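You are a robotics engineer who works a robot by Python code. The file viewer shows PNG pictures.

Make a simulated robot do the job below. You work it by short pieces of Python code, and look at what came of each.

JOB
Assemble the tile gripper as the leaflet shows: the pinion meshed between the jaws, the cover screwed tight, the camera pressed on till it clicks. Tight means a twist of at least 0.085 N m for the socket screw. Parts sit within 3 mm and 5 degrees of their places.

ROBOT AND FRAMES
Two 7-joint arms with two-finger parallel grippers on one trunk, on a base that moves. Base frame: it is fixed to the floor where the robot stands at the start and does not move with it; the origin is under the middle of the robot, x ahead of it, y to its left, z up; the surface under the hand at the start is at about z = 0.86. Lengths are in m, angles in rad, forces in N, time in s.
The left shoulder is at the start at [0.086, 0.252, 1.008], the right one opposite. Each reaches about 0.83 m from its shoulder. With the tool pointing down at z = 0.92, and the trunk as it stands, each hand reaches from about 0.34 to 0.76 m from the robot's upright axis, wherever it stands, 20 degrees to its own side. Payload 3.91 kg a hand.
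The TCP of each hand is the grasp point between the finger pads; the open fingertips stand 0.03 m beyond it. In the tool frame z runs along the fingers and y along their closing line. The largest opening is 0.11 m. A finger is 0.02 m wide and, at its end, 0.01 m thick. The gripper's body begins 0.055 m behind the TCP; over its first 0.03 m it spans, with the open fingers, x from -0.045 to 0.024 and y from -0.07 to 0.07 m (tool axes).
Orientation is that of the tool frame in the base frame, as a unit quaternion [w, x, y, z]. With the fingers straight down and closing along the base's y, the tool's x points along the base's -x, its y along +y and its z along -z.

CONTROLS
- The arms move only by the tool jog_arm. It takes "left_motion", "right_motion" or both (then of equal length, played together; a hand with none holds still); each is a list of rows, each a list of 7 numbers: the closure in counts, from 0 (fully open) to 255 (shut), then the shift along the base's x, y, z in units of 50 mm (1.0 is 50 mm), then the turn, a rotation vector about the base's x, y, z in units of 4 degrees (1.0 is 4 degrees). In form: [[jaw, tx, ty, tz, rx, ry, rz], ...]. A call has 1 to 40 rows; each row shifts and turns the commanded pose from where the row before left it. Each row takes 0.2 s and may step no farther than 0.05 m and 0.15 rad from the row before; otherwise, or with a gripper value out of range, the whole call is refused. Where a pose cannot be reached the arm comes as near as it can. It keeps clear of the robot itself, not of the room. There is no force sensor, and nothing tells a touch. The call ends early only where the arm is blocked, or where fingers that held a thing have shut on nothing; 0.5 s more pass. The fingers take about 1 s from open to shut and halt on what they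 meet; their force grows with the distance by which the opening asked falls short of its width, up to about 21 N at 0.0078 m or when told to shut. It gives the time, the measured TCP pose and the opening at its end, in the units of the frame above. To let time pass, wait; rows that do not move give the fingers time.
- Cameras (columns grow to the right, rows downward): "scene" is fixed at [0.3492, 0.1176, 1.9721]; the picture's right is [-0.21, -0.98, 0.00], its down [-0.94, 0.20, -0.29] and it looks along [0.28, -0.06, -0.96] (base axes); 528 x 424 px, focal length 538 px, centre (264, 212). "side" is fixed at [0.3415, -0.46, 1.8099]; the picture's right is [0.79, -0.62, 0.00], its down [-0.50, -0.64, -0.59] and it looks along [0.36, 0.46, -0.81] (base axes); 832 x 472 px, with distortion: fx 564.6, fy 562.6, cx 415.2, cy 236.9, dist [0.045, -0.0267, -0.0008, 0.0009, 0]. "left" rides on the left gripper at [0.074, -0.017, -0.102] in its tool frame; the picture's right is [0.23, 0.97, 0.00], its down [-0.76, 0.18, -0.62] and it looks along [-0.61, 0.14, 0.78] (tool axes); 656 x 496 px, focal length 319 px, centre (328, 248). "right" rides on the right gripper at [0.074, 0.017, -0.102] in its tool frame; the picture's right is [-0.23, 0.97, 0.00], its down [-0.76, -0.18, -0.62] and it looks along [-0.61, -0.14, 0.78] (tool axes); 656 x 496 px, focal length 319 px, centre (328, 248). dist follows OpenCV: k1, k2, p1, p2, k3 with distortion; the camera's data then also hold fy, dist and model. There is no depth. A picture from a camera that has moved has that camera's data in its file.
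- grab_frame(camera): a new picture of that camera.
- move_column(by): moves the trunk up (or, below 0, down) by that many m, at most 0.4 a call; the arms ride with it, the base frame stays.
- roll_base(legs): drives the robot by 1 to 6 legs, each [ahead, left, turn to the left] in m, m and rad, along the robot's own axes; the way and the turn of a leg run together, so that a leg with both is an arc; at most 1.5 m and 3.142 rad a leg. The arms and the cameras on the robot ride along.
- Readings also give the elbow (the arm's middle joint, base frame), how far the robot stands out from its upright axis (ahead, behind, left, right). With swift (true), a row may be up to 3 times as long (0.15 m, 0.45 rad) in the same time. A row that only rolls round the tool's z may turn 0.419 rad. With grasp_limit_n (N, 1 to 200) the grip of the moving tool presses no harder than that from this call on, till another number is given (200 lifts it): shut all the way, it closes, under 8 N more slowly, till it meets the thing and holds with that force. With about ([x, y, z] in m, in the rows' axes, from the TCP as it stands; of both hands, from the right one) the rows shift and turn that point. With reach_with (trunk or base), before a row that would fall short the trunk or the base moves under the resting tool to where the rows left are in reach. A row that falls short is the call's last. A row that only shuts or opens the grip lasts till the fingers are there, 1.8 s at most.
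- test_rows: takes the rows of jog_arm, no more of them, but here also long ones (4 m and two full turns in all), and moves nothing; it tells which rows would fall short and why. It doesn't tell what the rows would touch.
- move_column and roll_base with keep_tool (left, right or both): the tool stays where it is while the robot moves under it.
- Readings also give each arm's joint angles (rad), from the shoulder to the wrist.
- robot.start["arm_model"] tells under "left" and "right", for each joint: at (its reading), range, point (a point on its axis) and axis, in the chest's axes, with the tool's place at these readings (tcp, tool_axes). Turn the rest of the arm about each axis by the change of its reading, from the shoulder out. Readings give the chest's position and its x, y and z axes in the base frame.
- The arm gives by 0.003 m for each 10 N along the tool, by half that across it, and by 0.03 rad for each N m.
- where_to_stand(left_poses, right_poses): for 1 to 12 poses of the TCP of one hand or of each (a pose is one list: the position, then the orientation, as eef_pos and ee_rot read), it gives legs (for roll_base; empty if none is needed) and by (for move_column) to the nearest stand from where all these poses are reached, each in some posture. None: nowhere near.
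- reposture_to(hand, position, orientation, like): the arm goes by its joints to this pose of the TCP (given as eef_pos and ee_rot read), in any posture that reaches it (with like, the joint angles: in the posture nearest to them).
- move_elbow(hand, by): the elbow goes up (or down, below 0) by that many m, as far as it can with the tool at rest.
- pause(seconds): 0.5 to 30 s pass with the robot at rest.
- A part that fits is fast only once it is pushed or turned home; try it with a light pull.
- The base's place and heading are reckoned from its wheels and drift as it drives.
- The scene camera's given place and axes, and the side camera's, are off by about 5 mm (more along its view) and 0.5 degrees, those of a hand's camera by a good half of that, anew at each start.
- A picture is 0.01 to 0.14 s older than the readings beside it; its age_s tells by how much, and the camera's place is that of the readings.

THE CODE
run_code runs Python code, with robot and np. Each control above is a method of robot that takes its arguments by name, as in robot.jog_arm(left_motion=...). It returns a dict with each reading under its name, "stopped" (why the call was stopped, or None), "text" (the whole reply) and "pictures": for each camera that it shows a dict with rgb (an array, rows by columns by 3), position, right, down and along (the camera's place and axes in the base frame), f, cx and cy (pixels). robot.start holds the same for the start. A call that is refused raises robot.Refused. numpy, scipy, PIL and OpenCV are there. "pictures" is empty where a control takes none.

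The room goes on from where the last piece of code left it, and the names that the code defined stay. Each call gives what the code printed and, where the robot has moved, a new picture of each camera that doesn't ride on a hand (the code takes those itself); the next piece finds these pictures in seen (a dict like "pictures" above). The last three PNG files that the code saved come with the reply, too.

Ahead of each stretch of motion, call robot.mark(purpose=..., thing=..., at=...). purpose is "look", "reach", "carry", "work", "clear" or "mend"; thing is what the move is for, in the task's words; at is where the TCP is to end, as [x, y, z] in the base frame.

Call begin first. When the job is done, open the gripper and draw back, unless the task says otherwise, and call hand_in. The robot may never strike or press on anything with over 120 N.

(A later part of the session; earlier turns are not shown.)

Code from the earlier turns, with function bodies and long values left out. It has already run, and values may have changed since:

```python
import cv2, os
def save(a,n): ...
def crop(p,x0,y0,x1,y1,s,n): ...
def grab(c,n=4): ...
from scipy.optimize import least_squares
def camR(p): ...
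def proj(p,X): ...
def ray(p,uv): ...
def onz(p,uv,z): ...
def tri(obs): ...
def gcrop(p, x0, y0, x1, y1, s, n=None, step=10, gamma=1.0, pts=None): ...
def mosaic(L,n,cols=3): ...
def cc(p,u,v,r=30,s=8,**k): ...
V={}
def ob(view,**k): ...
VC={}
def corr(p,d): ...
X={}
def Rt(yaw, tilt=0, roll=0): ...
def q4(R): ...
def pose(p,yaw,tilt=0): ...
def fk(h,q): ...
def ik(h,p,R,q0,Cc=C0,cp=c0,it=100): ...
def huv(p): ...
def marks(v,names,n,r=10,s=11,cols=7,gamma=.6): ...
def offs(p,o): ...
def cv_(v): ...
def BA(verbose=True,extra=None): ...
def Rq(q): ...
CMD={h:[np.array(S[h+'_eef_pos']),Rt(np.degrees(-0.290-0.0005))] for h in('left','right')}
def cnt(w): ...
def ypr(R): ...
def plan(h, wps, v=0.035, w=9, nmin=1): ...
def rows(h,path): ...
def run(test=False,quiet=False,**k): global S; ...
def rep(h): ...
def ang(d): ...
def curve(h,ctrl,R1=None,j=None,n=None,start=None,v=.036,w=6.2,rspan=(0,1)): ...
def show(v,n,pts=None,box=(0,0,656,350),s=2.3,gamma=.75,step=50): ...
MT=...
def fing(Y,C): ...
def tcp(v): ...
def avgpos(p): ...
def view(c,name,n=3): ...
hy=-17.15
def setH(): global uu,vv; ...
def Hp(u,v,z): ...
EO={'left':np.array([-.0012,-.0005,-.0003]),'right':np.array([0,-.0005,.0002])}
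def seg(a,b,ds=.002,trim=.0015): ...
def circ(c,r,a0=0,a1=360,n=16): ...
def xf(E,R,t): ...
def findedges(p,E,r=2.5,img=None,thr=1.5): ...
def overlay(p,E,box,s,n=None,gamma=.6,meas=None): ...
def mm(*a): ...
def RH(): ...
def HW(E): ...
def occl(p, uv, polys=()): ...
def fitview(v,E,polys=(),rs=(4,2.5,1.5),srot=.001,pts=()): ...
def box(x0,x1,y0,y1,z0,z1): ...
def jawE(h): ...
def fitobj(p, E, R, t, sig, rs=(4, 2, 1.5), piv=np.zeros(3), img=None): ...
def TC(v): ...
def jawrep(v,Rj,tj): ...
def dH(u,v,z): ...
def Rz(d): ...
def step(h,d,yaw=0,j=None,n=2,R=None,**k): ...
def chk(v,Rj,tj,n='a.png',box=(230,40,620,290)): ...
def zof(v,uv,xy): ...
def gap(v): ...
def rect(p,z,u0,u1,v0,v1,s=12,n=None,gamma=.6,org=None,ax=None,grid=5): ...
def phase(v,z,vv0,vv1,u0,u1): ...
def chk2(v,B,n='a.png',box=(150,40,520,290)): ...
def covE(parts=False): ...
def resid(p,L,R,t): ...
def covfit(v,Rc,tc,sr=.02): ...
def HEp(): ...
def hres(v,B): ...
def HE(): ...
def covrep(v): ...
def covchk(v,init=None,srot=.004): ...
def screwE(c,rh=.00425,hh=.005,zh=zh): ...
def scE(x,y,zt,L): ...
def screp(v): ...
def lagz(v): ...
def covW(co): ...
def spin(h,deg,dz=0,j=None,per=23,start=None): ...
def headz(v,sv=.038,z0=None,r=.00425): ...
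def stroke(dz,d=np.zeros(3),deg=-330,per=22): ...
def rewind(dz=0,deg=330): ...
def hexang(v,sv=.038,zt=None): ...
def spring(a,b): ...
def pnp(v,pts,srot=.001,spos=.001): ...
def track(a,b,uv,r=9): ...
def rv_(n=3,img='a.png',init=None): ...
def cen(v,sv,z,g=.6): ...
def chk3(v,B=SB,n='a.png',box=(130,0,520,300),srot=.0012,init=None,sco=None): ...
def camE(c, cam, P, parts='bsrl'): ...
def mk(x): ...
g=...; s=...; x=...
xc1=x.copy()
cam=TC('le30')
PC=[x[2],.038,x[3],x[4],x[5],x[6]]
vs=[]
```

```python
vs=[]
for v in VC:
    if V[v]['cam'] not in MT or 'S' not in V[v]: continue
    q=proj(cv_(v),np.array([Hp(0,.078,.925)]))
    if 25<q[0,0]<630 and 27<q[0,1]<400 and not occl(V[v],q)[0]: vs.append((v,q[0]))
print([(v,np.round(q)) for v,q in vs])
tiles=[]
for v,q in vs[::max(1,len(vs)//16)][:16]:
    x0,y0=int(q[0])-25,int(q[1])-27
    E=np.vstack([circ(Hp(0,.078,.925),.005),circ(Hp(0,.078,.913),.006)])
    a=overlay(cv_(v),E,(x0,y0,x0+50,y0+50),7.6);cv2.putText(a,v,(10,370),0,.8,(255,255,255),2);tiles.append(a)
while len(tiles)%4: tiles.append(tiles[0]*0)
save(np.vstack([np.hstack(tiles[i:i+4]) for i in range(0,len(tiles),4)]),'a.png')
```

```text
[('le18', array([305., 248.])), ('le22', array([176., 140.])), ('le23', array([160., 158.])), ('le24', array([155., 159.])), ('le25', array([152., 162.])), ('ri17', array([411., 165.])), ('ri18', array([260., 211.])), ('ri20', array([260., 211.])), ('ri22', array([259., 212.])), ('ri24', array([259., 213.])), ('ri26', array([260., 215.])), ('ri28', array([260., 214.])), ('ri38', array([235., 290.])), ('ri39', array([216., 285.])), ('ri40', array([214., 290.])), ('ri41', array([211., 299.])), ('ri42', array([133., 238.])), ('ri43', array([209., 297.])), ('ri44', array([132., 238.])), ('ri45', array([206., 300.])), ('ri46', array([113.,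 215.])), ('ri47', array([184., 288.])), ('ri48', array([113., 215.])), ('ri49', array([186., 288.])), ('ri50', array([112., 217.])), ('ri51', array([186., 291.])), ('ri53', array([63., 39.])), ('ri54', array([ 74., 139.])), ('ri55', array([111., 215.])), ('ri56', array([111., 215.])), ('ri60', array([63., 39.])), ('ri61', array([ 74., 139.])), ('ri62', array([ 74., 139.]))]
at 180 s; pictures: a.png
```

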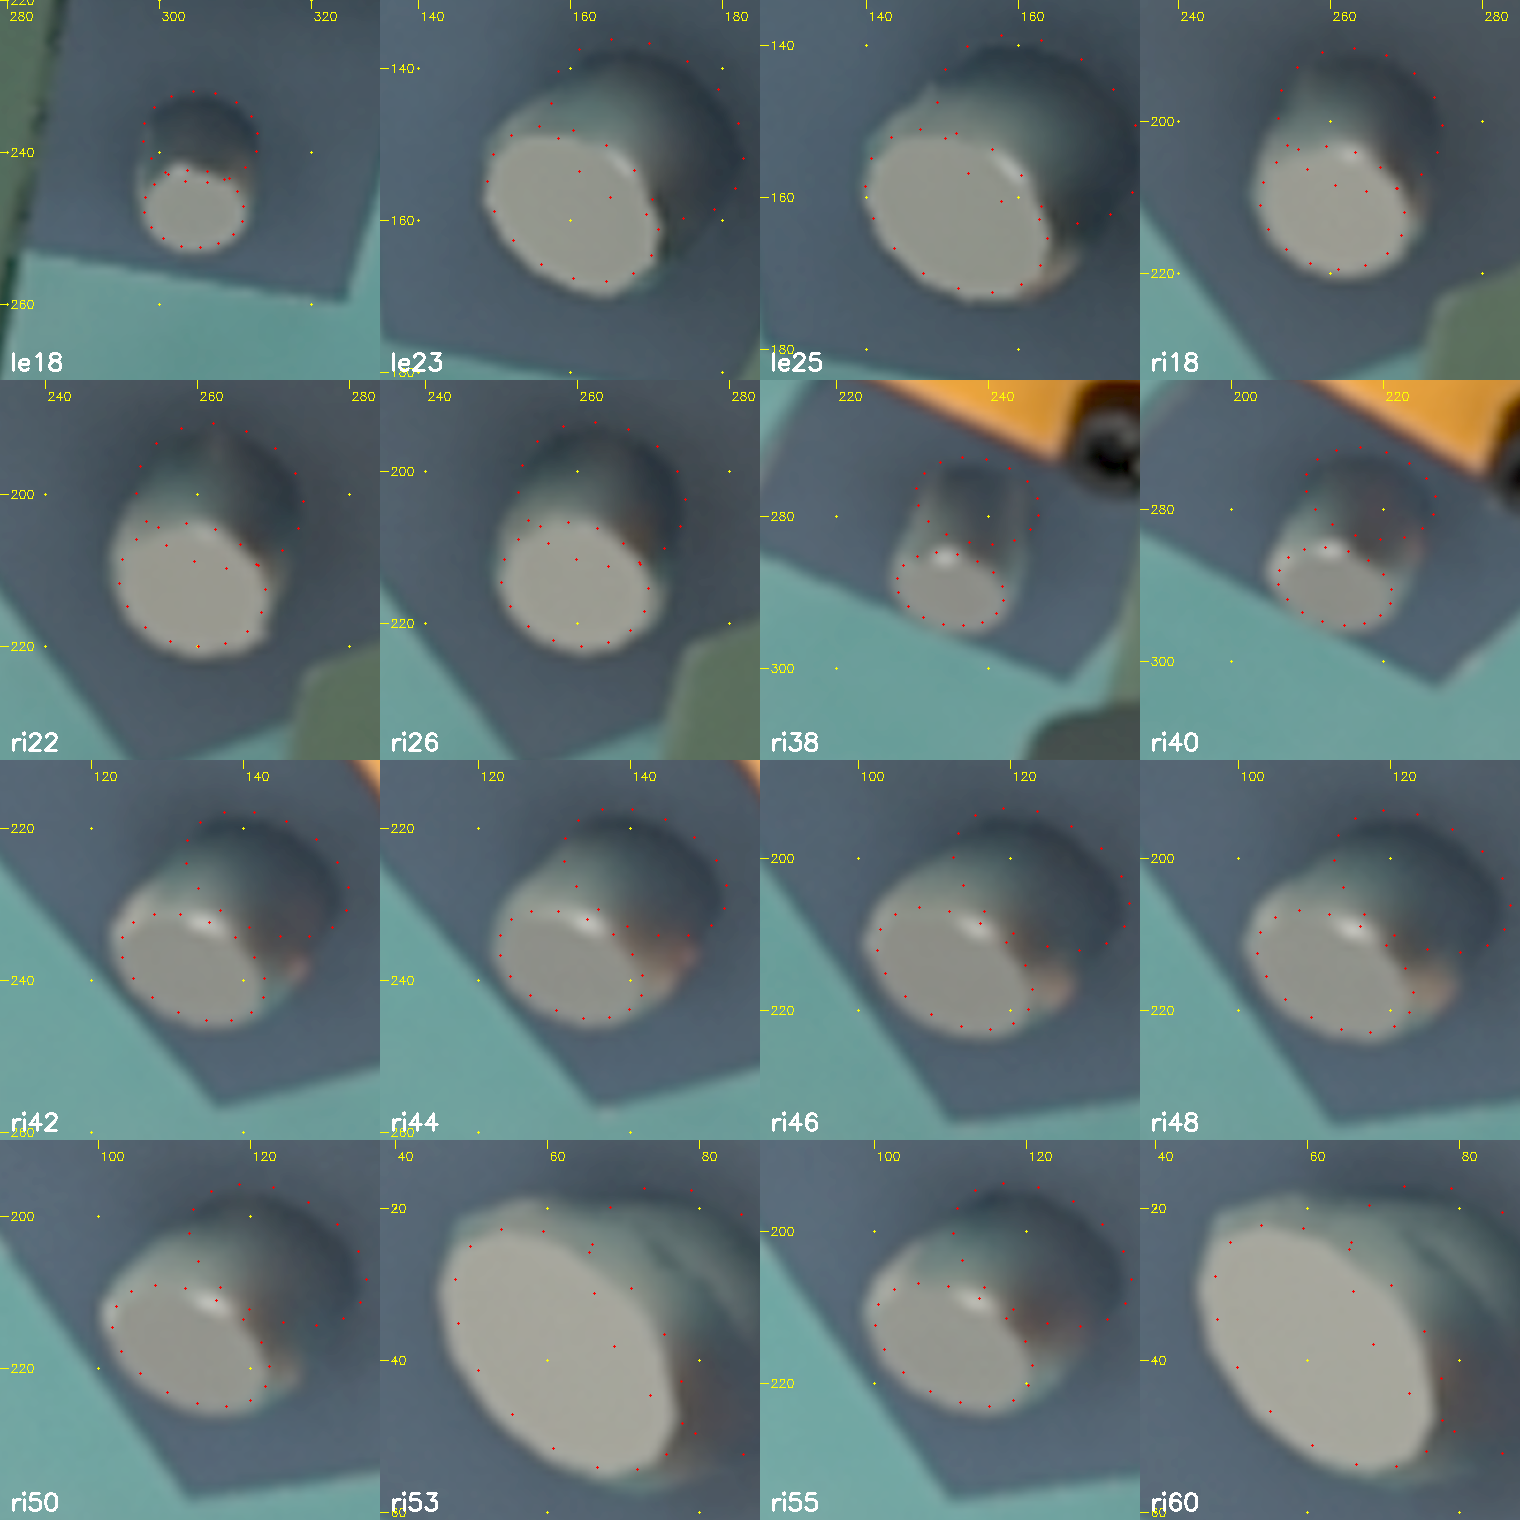

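```python
def tabE(x):
    ul,ur,vf,z,su,sv,sz,sr=x
    return np.vstack([seg(Hp(ul,.075,z),Hp(ul,.095,z),ds=.0021),seg(Hp(ur,.075,z),Hp(ur,.095,z),ds=.0021),seg(Hp(-.018,vf,z),Hp(.018,vf,z),ds=.0021),circ(Hp(su,sv,sz),sr,n=24)])
print(huv(X['tabL']),huv(X['tabR']))
x=np.array([-.0195,.0195,.0975,.914,0,.078,.925,.0052])
use=[v for v,q in vs if v in('le18','le22','le23','le25','ri17','ri18','ri22','ri38','ri42','ri46','ri53','ri54')]
for r in(3,2,1.5):
    D=[]
    for v in use:
        c=cv_(v);E=tabE(x);m,nn,ok,g=findedges(c,E,r);ok&=~occl(V[v],np.clip(m,0,[655,495]))&(g>5);D.append((c,m,nn,ok))
    f=lambda x:np.concatenate([((proj(c,tabE(x)[ok,:3])-m[ok])*nn[ok]).sum(1) for c,m,nn,ok in D])
    s=least_squares(f,x,x_scale=1e-3,loss='soft_l1',f_scale=.4);x=s.x;print(np.round(x*1e3,2),np.median(np.abs(s.fun)))
TAB=x.copy()
p0=CMD['left'][0];print(huv(p0))
g=Hp(0,.078,.925+.0457+.010)-EO['left']
pl=curve('left',[p0+[0,0,.10],Hp(-.22,.09,1.03),Hp(-.01,.085,1.04),g+[0,0,.05],g],Rt(hy),None,n=16)
for p,R,j in pl: print(huv(p),j)
run(left=pl,test=True)
```

```text
[-0.0194  0.0975  0.9125] [0.0196 0.0967 0.9138]
[-19.53  19.94  97.46 913.01   0.02  77.98 925.54   5.15] 0.2712010495528585
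[-19.53  19.98  97.45 913.01  -0.01  77.94 925.59   5.14] 0.26762783580567345
[-19.55  19.99  97.47 912.99  -0.06  77.91 925.65   5.1 ] 0.21834972279076006
[-0.3423 -0.0473  0.905 ]
[-0.3412 -0.0461  0.9191] 255
[-0.3361 -0.0411  0.9374] 255
[-0.3246 -0.0311  0.9563] 255
[-0.3065 -0.0175  0.9734] 255
[-0.2831 -0.0021  0.9877] 255
[-0.2555  0.0136  0.9993] 255
[-0.2248  0.0286  1.0087] 255
[-0.192   0.0422  1.016 ] 255
[-0.1581  0.0539  1.0214] 255
[-0.1242  0.0636  1.0249] 255
[-0.0912  0.0709  1.0265] 255
[-0.0601  0.0759  1.0259] 255
[-0.0322  0.0786  1.022 ] 255
[-0.0102  0.079   1.012 ] 255
[-0.0013  0.0781  0.9949] 255
[-0.0005  0.0779  0.9807] 255
every row is in reach
at 180 s; pictures: scene, side
```

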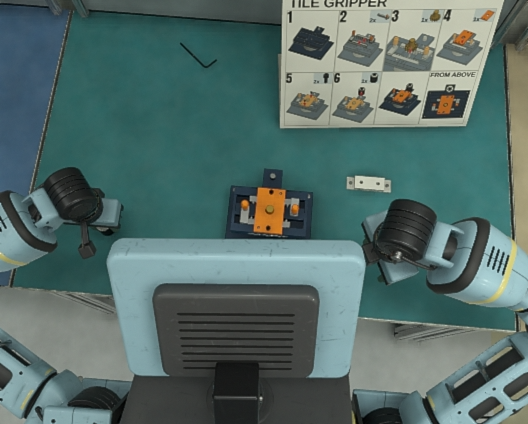

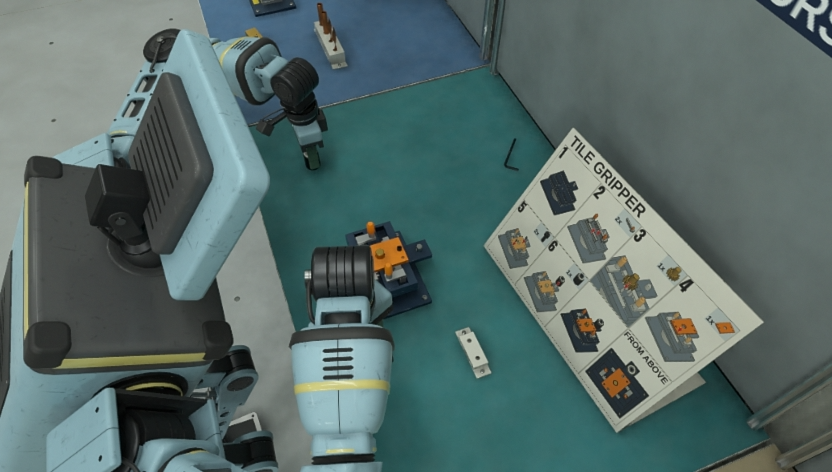

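```python
g=Hp(0,.078,.9256+.0457+.011)-EO['left']
pl=curve('left',[p0+[0,0,.10],Hp(-.22,.09,1.02),Hp(-.01,.085,1.03),g+[0,0,.04],g],Rt(hy),None,n=16)
robot.mark(purpose='carry',thing='camera',at=Hp(0,.078,.913+.0457).tolist())
run(left=pl)
view('left','le31',4);view('right','ri64',4)
CB=[box(-17.5,17.5,-17.5,17.5,-4,47)]
chk3('le31',B=CB,n='a.png',box=(80,0,560,300))
gcrop(V['ri64'],70,250,170,350,10,'b.png',step=10,gamma=.6)
```

```text
left t 183.3 pos [0.7197 0.0132 0.9805] err mm [-0.8 -2.1 -1.8] ypr [-16.8    0.02  -0.11] cmd [-17.15  -0.     0.  ] w 0.0326 q [2.505, 0.0, -1.562, 1.016, 1.838, -1.74, 1.037] chest [0.2379, 0.1826, 1.0187]
le31 n 167 res 0.31 [ 0.4  0.4 -0.2  0.5  0.2 -2.2] tcp [0.0013 0.0782 0.9815] [-16.86   0.05  -0.18] act-cmd [-0.15 -1.84 -0.78]
at 183 s; pictures: scene, side, a.png, b.png
```

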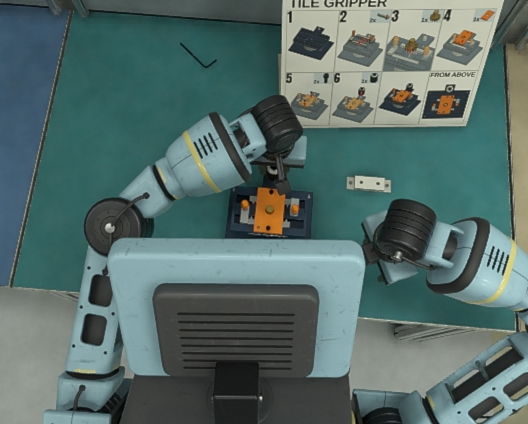

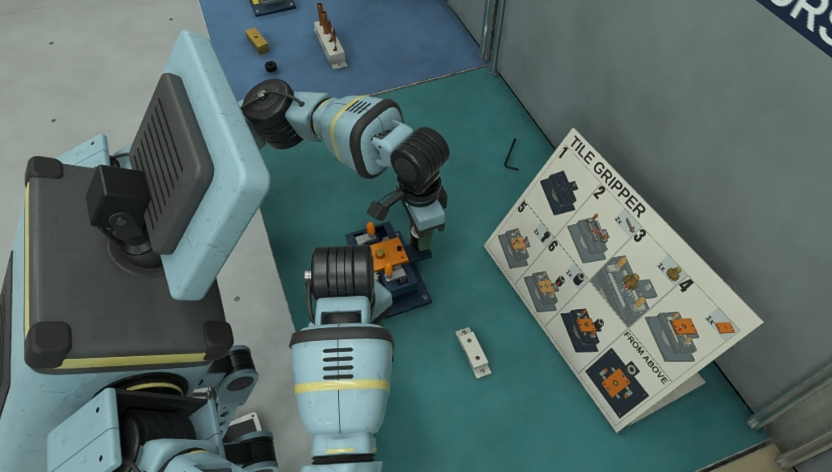

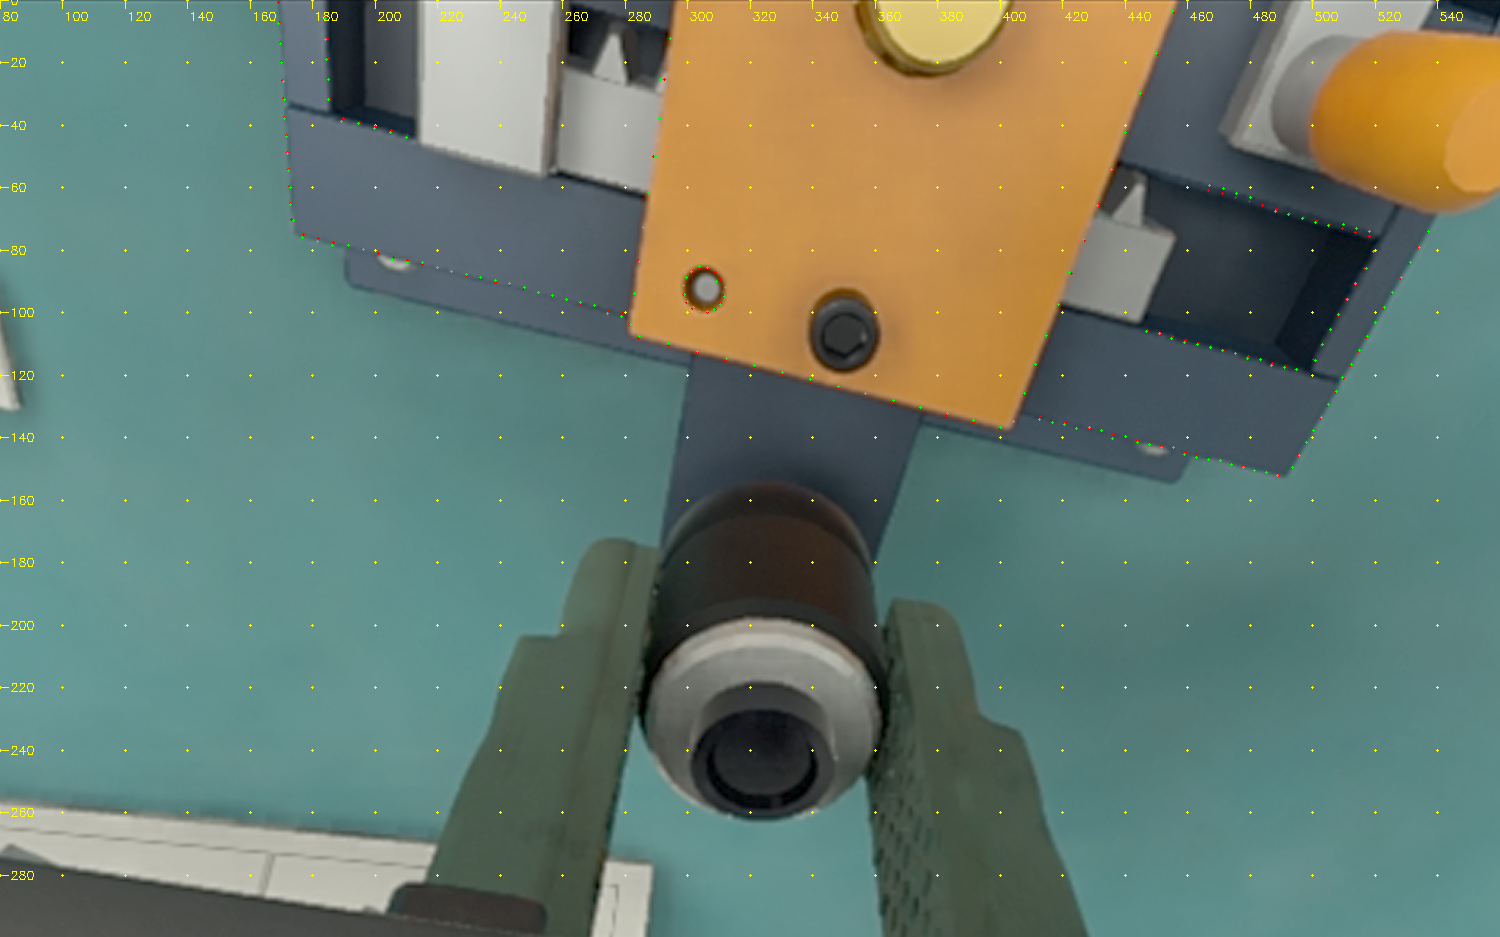

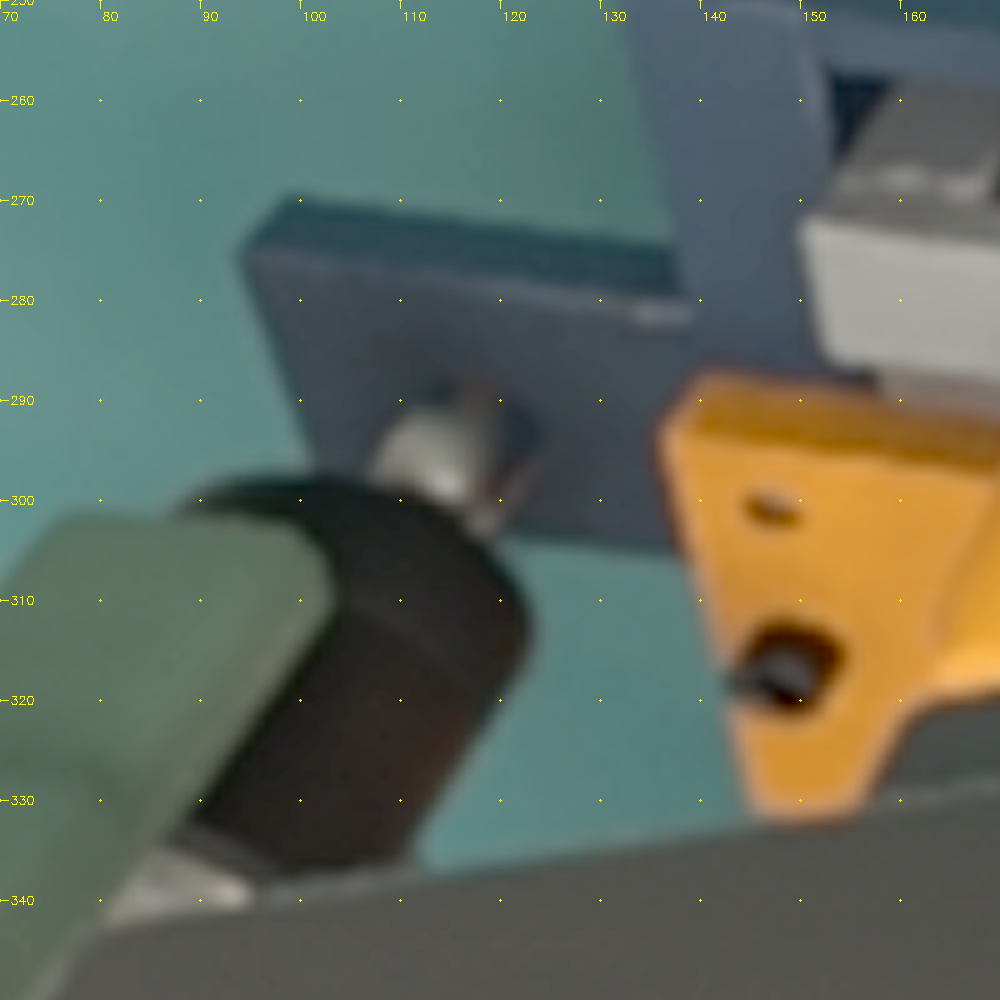

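```python
CT=np.array([0,0,.0457])
def part(v,n=None,parts='bsrl',c0=None,fixx=None):
    cam=TC(v);x=CT.copy() if c0 is None else np.array(c0,float)
    def mk(x):
        E=camE(x,cam,PC,parts);d=cam['position'][:2]-x[:2];a=np.degrees(np.arctan2(d[1],d[0]))
        return np.vstack([E,circ(x-[0,0,HR0],PC[2],a-60,a+60,20),circ(x-[0,0,HL0],PC[4],a-70,a+70,16)])
    for r in(3,2,1.5):
        m,nn,ok,g=findedges(cam,mk(x),r)
        s=least_squares(lambda x:np.r_[((proj(cam,mk(x)[ok,:3])-m[ok])*nn[ok]).sum(1),0 if fixx is None else (x[0]-fixx)*1e5],x,x_scale=1e-3,loss='soft_l1',f_scale=.5);x=s.x
    p,R=tcp(v);b=huv(p+R.apply(x))
    print(v,'in tool',np.round(x*1e3,2),'res',round(np.median(np.abs(s.fun)),2),'bottom',np.round(b*1e3,2))
    if n: overlay(cam,mk(x),(240,110,440,310),6,n,meas=m[ok])
    return x
# calibrate the two extra edges on le29
cam=TC('le29');c=np.array([xc1[0],xc1[1],.0457]);d=cam['position'][:2]-c[:2];a=np.degrees(np.arctan2(d[1],d[0]));h=np.array([.0375,.043])
mk=lambda h:np.vstack([circ(c-[0,0,h[0]],PC[2],a-60,a+60,20),circ(c-[0,0,h[1]],PC[4],a-70,a+70,16)])
for r in(4,2):
    m,nn,ok,g=findedges(cam,mk(h),r);h=least_squares(lambda h:((proj(cam,mk(h)[ok,:3])-m[ok])*nn[ok]).sum(1),h,x_scale=1e-3,loss='soft_l1',f_scale=.5).x
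HR0,HL0=h;print(h)
for v in('le29','le30'): part(v)
xp=part('le31','a.png')
```

```text
[0.0387 0.0429]
le29 in tool [ 0.15 -0.63 45.7 ] res 0.12 bottom [-341.9  -47.6  859.1]
le30 in tool [-0.03  0.03 45.86] res 0.18 bottom [-342.7  -47.5  858.8]
le31 in tool [-0.35  0.15 46.31] res 0.3 bottom [  1.3  78.6 935.2]
at 183 s; pictures: a.png
```

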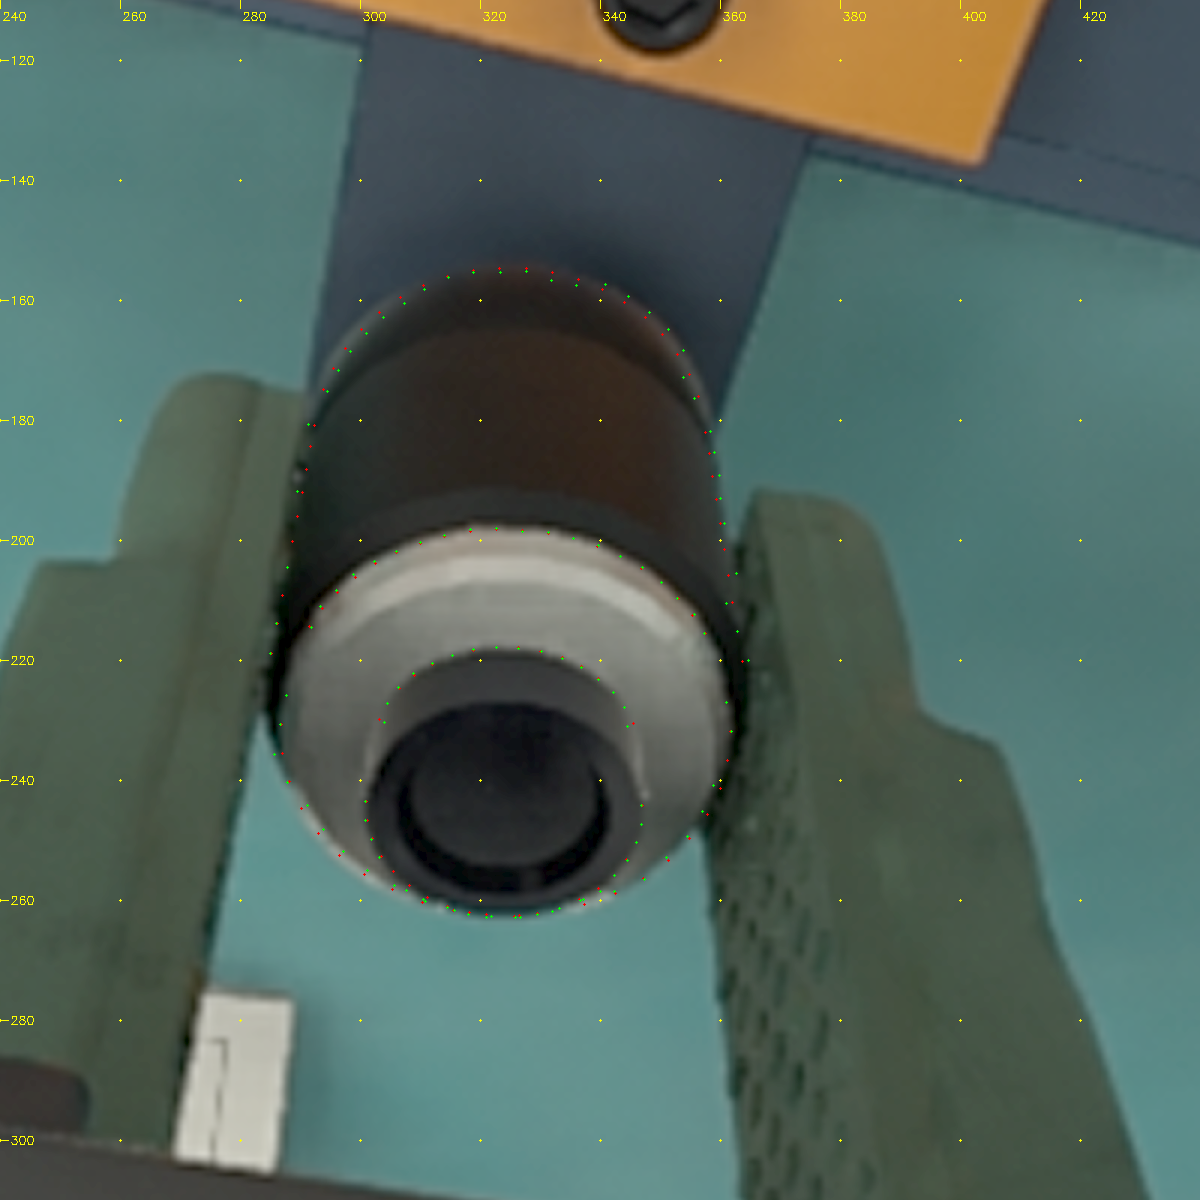

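```python
step('left',dH(-1.4,-.25,-8.2),n=2)
view('left','le32',4);view('right','ri65',4)
chk3('le32',B=CB,n='a.png',box=(140,0,540,280));part('le32',fixx=0)
gcrop(V['ri65'],70,250,170,350,10,'b.png',step=10,gamma=.6)
```

```text
left t 184.2 pos [0.7204 0.0144 0.9734] err mm [-0.3 -2.3 -0.7] ypr [-16.8    0.02  -0.11] cmd [-17.15  -0.     0.  ] w 0.0326 q [2.491, 0.014, -1.564, 1.044, 1.829, -1.728, 1.047] chest [0.2378, 0.1826, 1.0188]
le32 n 154 res 0.31 [ 0.5 -0.3 -0.1  0.5  0.2 -1.5] tcp [-0.0006  0.0773  0.9737] [-16.81   0.11  -0.22] act-cmd [-0.71 -1.11 -0.43]
le32 in tool [-0.    0.06 45.79] res 0.22 bottom [ -0.5  77.3 927.9]
at 184 s; pictures: scene, side, a.png, b.png
```

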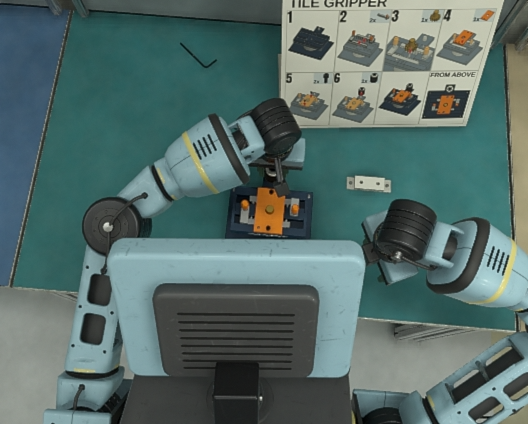

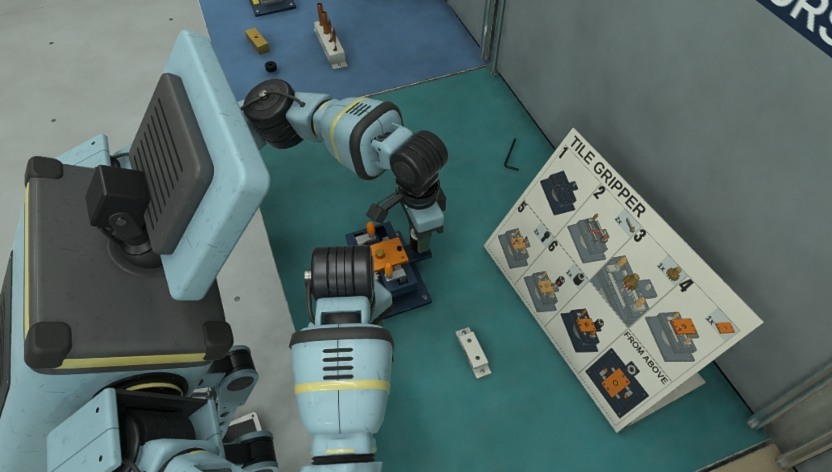

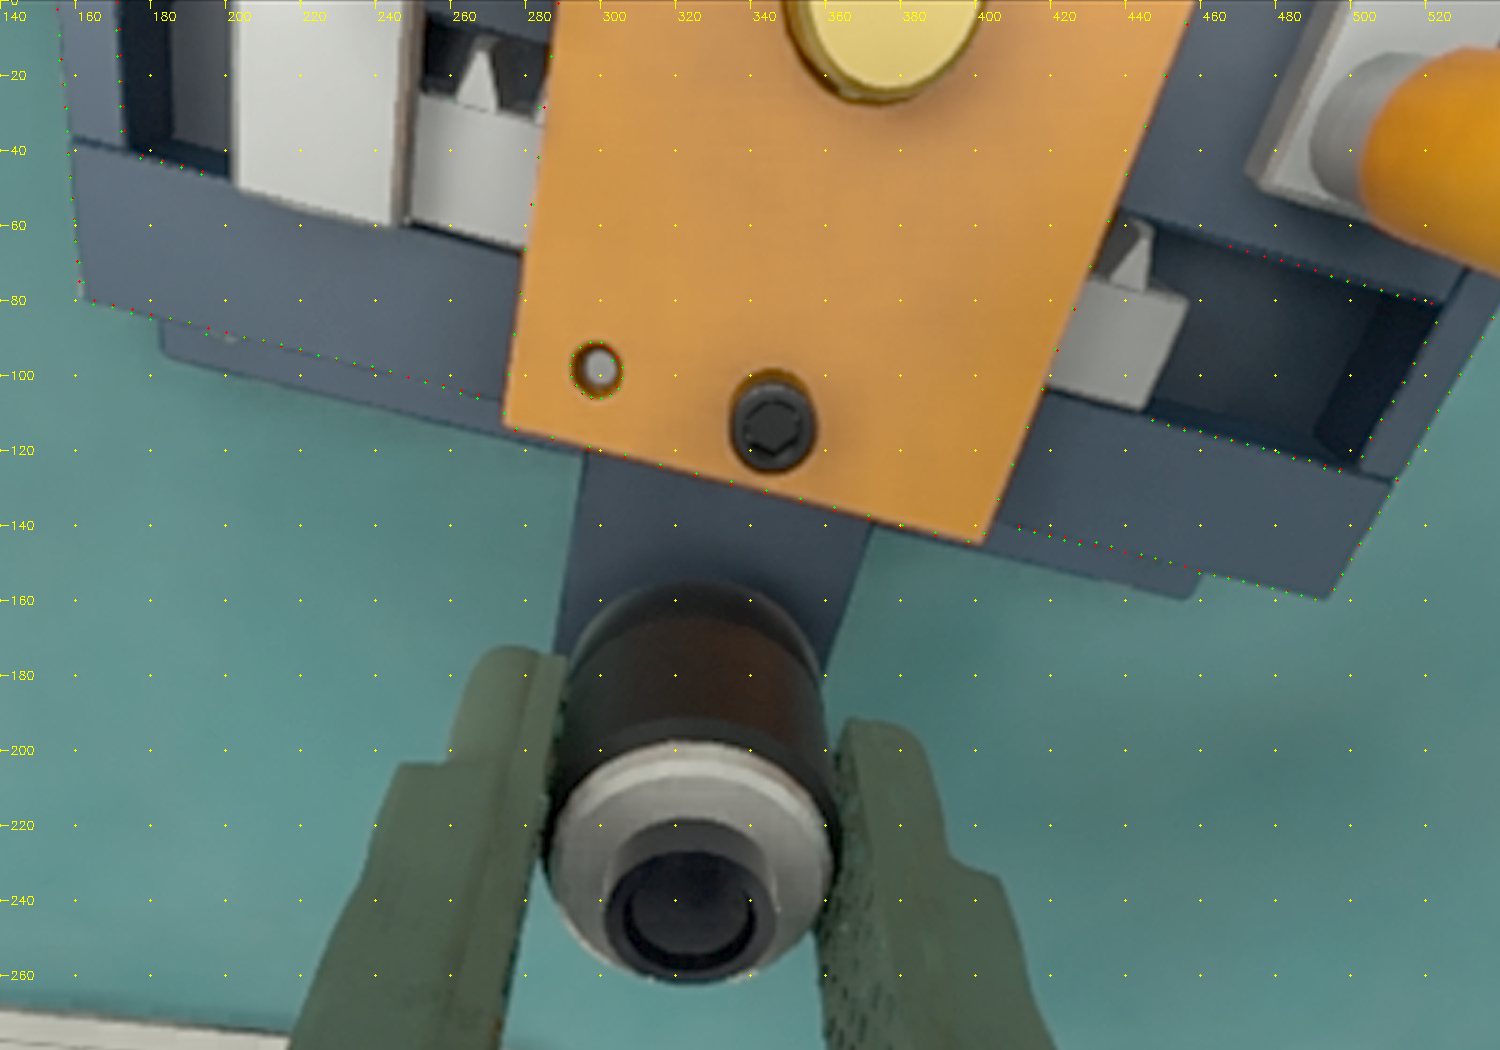

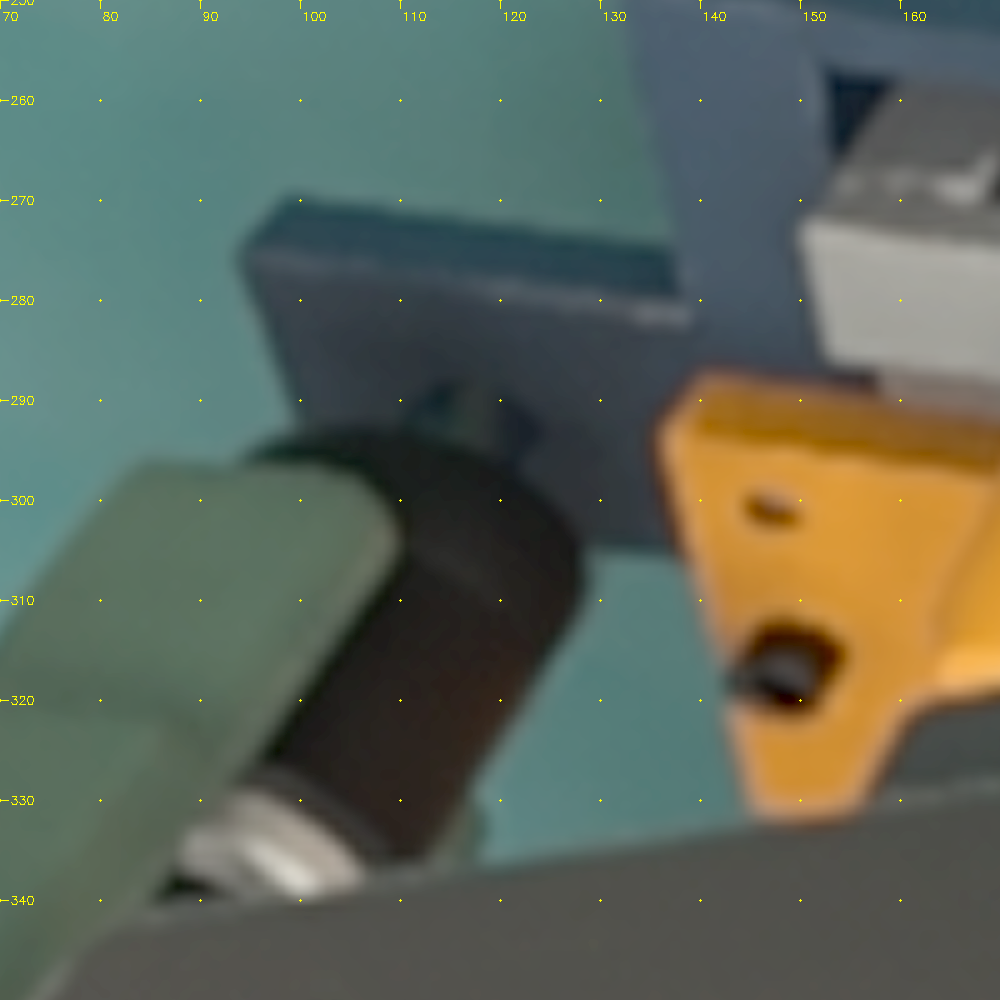

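```python
p=CMD['left'][0]
run(left=plan('left',[(p+dH(.5,.7,-1.3),None,None,1),(p+dH(.5,.7,-9),None,None,3)]))
view('left','le33',4);view('right','ri66',4)
chk3('le33',B=CB,n='a.png',box=(140,0,540,280));part('le33',fixx=0)
gcrop(V['ri66'],70,250,170,350,10,'b.png',step=10,gamma=.6)
```

```text
left t 185.2 pos [0.7196 0.0148 0.9647] err mm [-1.6 -1.2 -0.4] ypr [-17.02   0.13  -0.1 ] cmd [-17.15  -0.     0.  ] w 0.0326 q [2.477, 0.016, -1.569, 1.056, 1.819, -1.716, 1.052] chest [0.2378, 0.1826, 1.0188]
le33 n 159 res 0.3 [ 0.2  0.3  0.8  0.4 -0.1 -1.2] tcp [-0.0001  0.078   0.9644] [-16.89   0.08  -0.21] act-cmd [-0.66 -1.13 -0.75]
le33 in tool [-0.    0.01 45.8 ] res 0.15 bottom [  0.1  78.1 918.6]
at 185 s; pictures: scene, side, a.png, b.png
```

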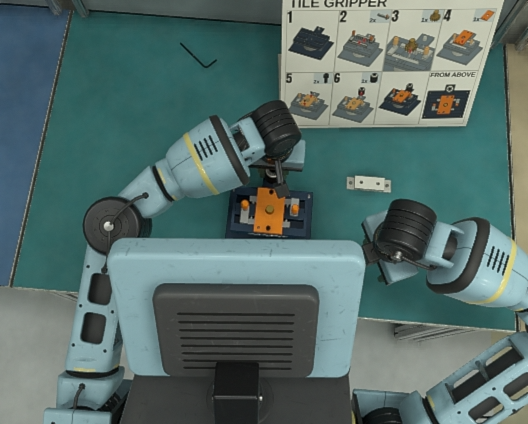

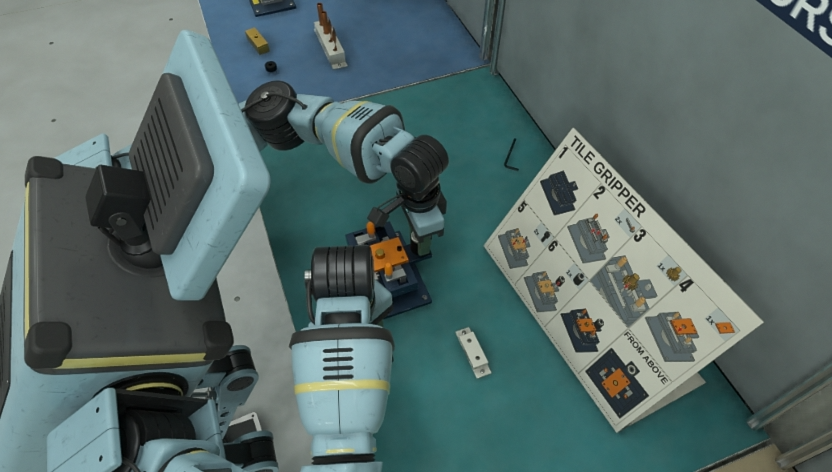

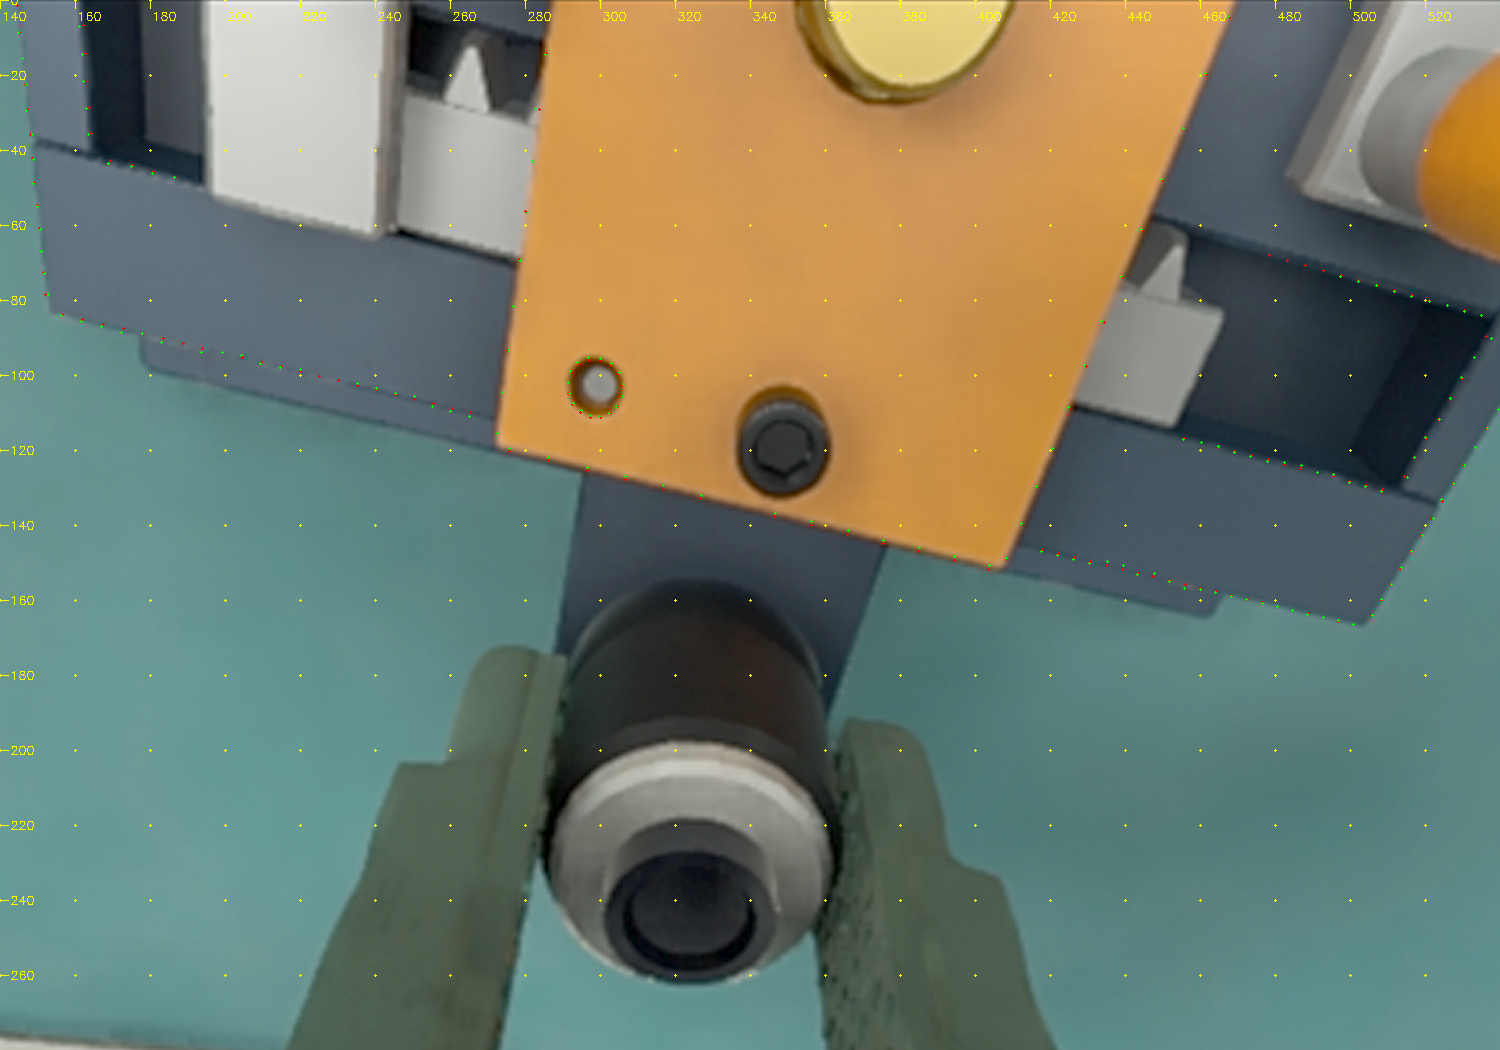

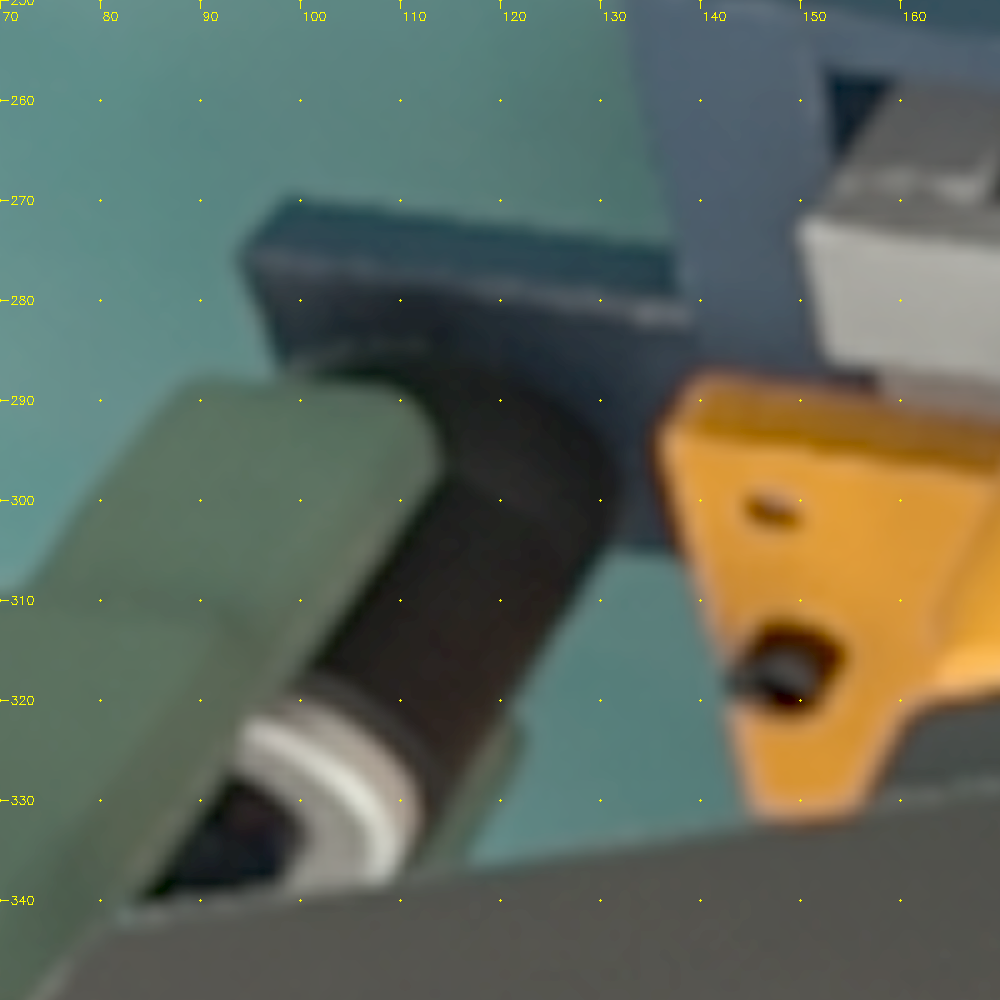

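```python
p=CMD['left'][0]
robot.mark(purpose='work',thing='camera',at=Hp(0,.078,.913+.0457).tolist())
run(left=plan('left',[(p+dH(0,0,-13),None,None,6)]))
view('left','le34',4);view('right','ri67',4)
chk3('le34',B=CB,n='a.png',box=(140,0,540,280));part('le34',fixx=0);part('le34')
gcrop(V['ri67'],70,250,170,350,10,'b.png',step=10,gamma=.6)
```

```text
left t 186.6 pos [0.7203 0.0161 0.9591] err mm [-0.9  0.1  7. ] ypr [-16.91   0.24  -0.08] cmd [-17.15  -0.     0.  ] w 0.0326 q [2.482, 0.021, -1.599, 1.065, 1.836, -1.689, 1.052] chest [0.237, 0.1832, 1.0186]
le34 n 158 res 0.33 [-0.5  0.2  0.3  0.5 -0.9 -0.9] tcp [-0.0004  0.0779  0.9594] [-16.9    0.26  -0.27] act-cmd [-0.71 -0.82  7.28]
le34 in tool [-0.   -0.03 45.75] res 0.22 bottom [ -0.1  78.1 913.6]
le34 in tool [-0.13  0.   45.96] res 0.22 bottom [ -0.2  78.2 913.4]
at 187 s; pictures: scene, side, a.png, b.png
```

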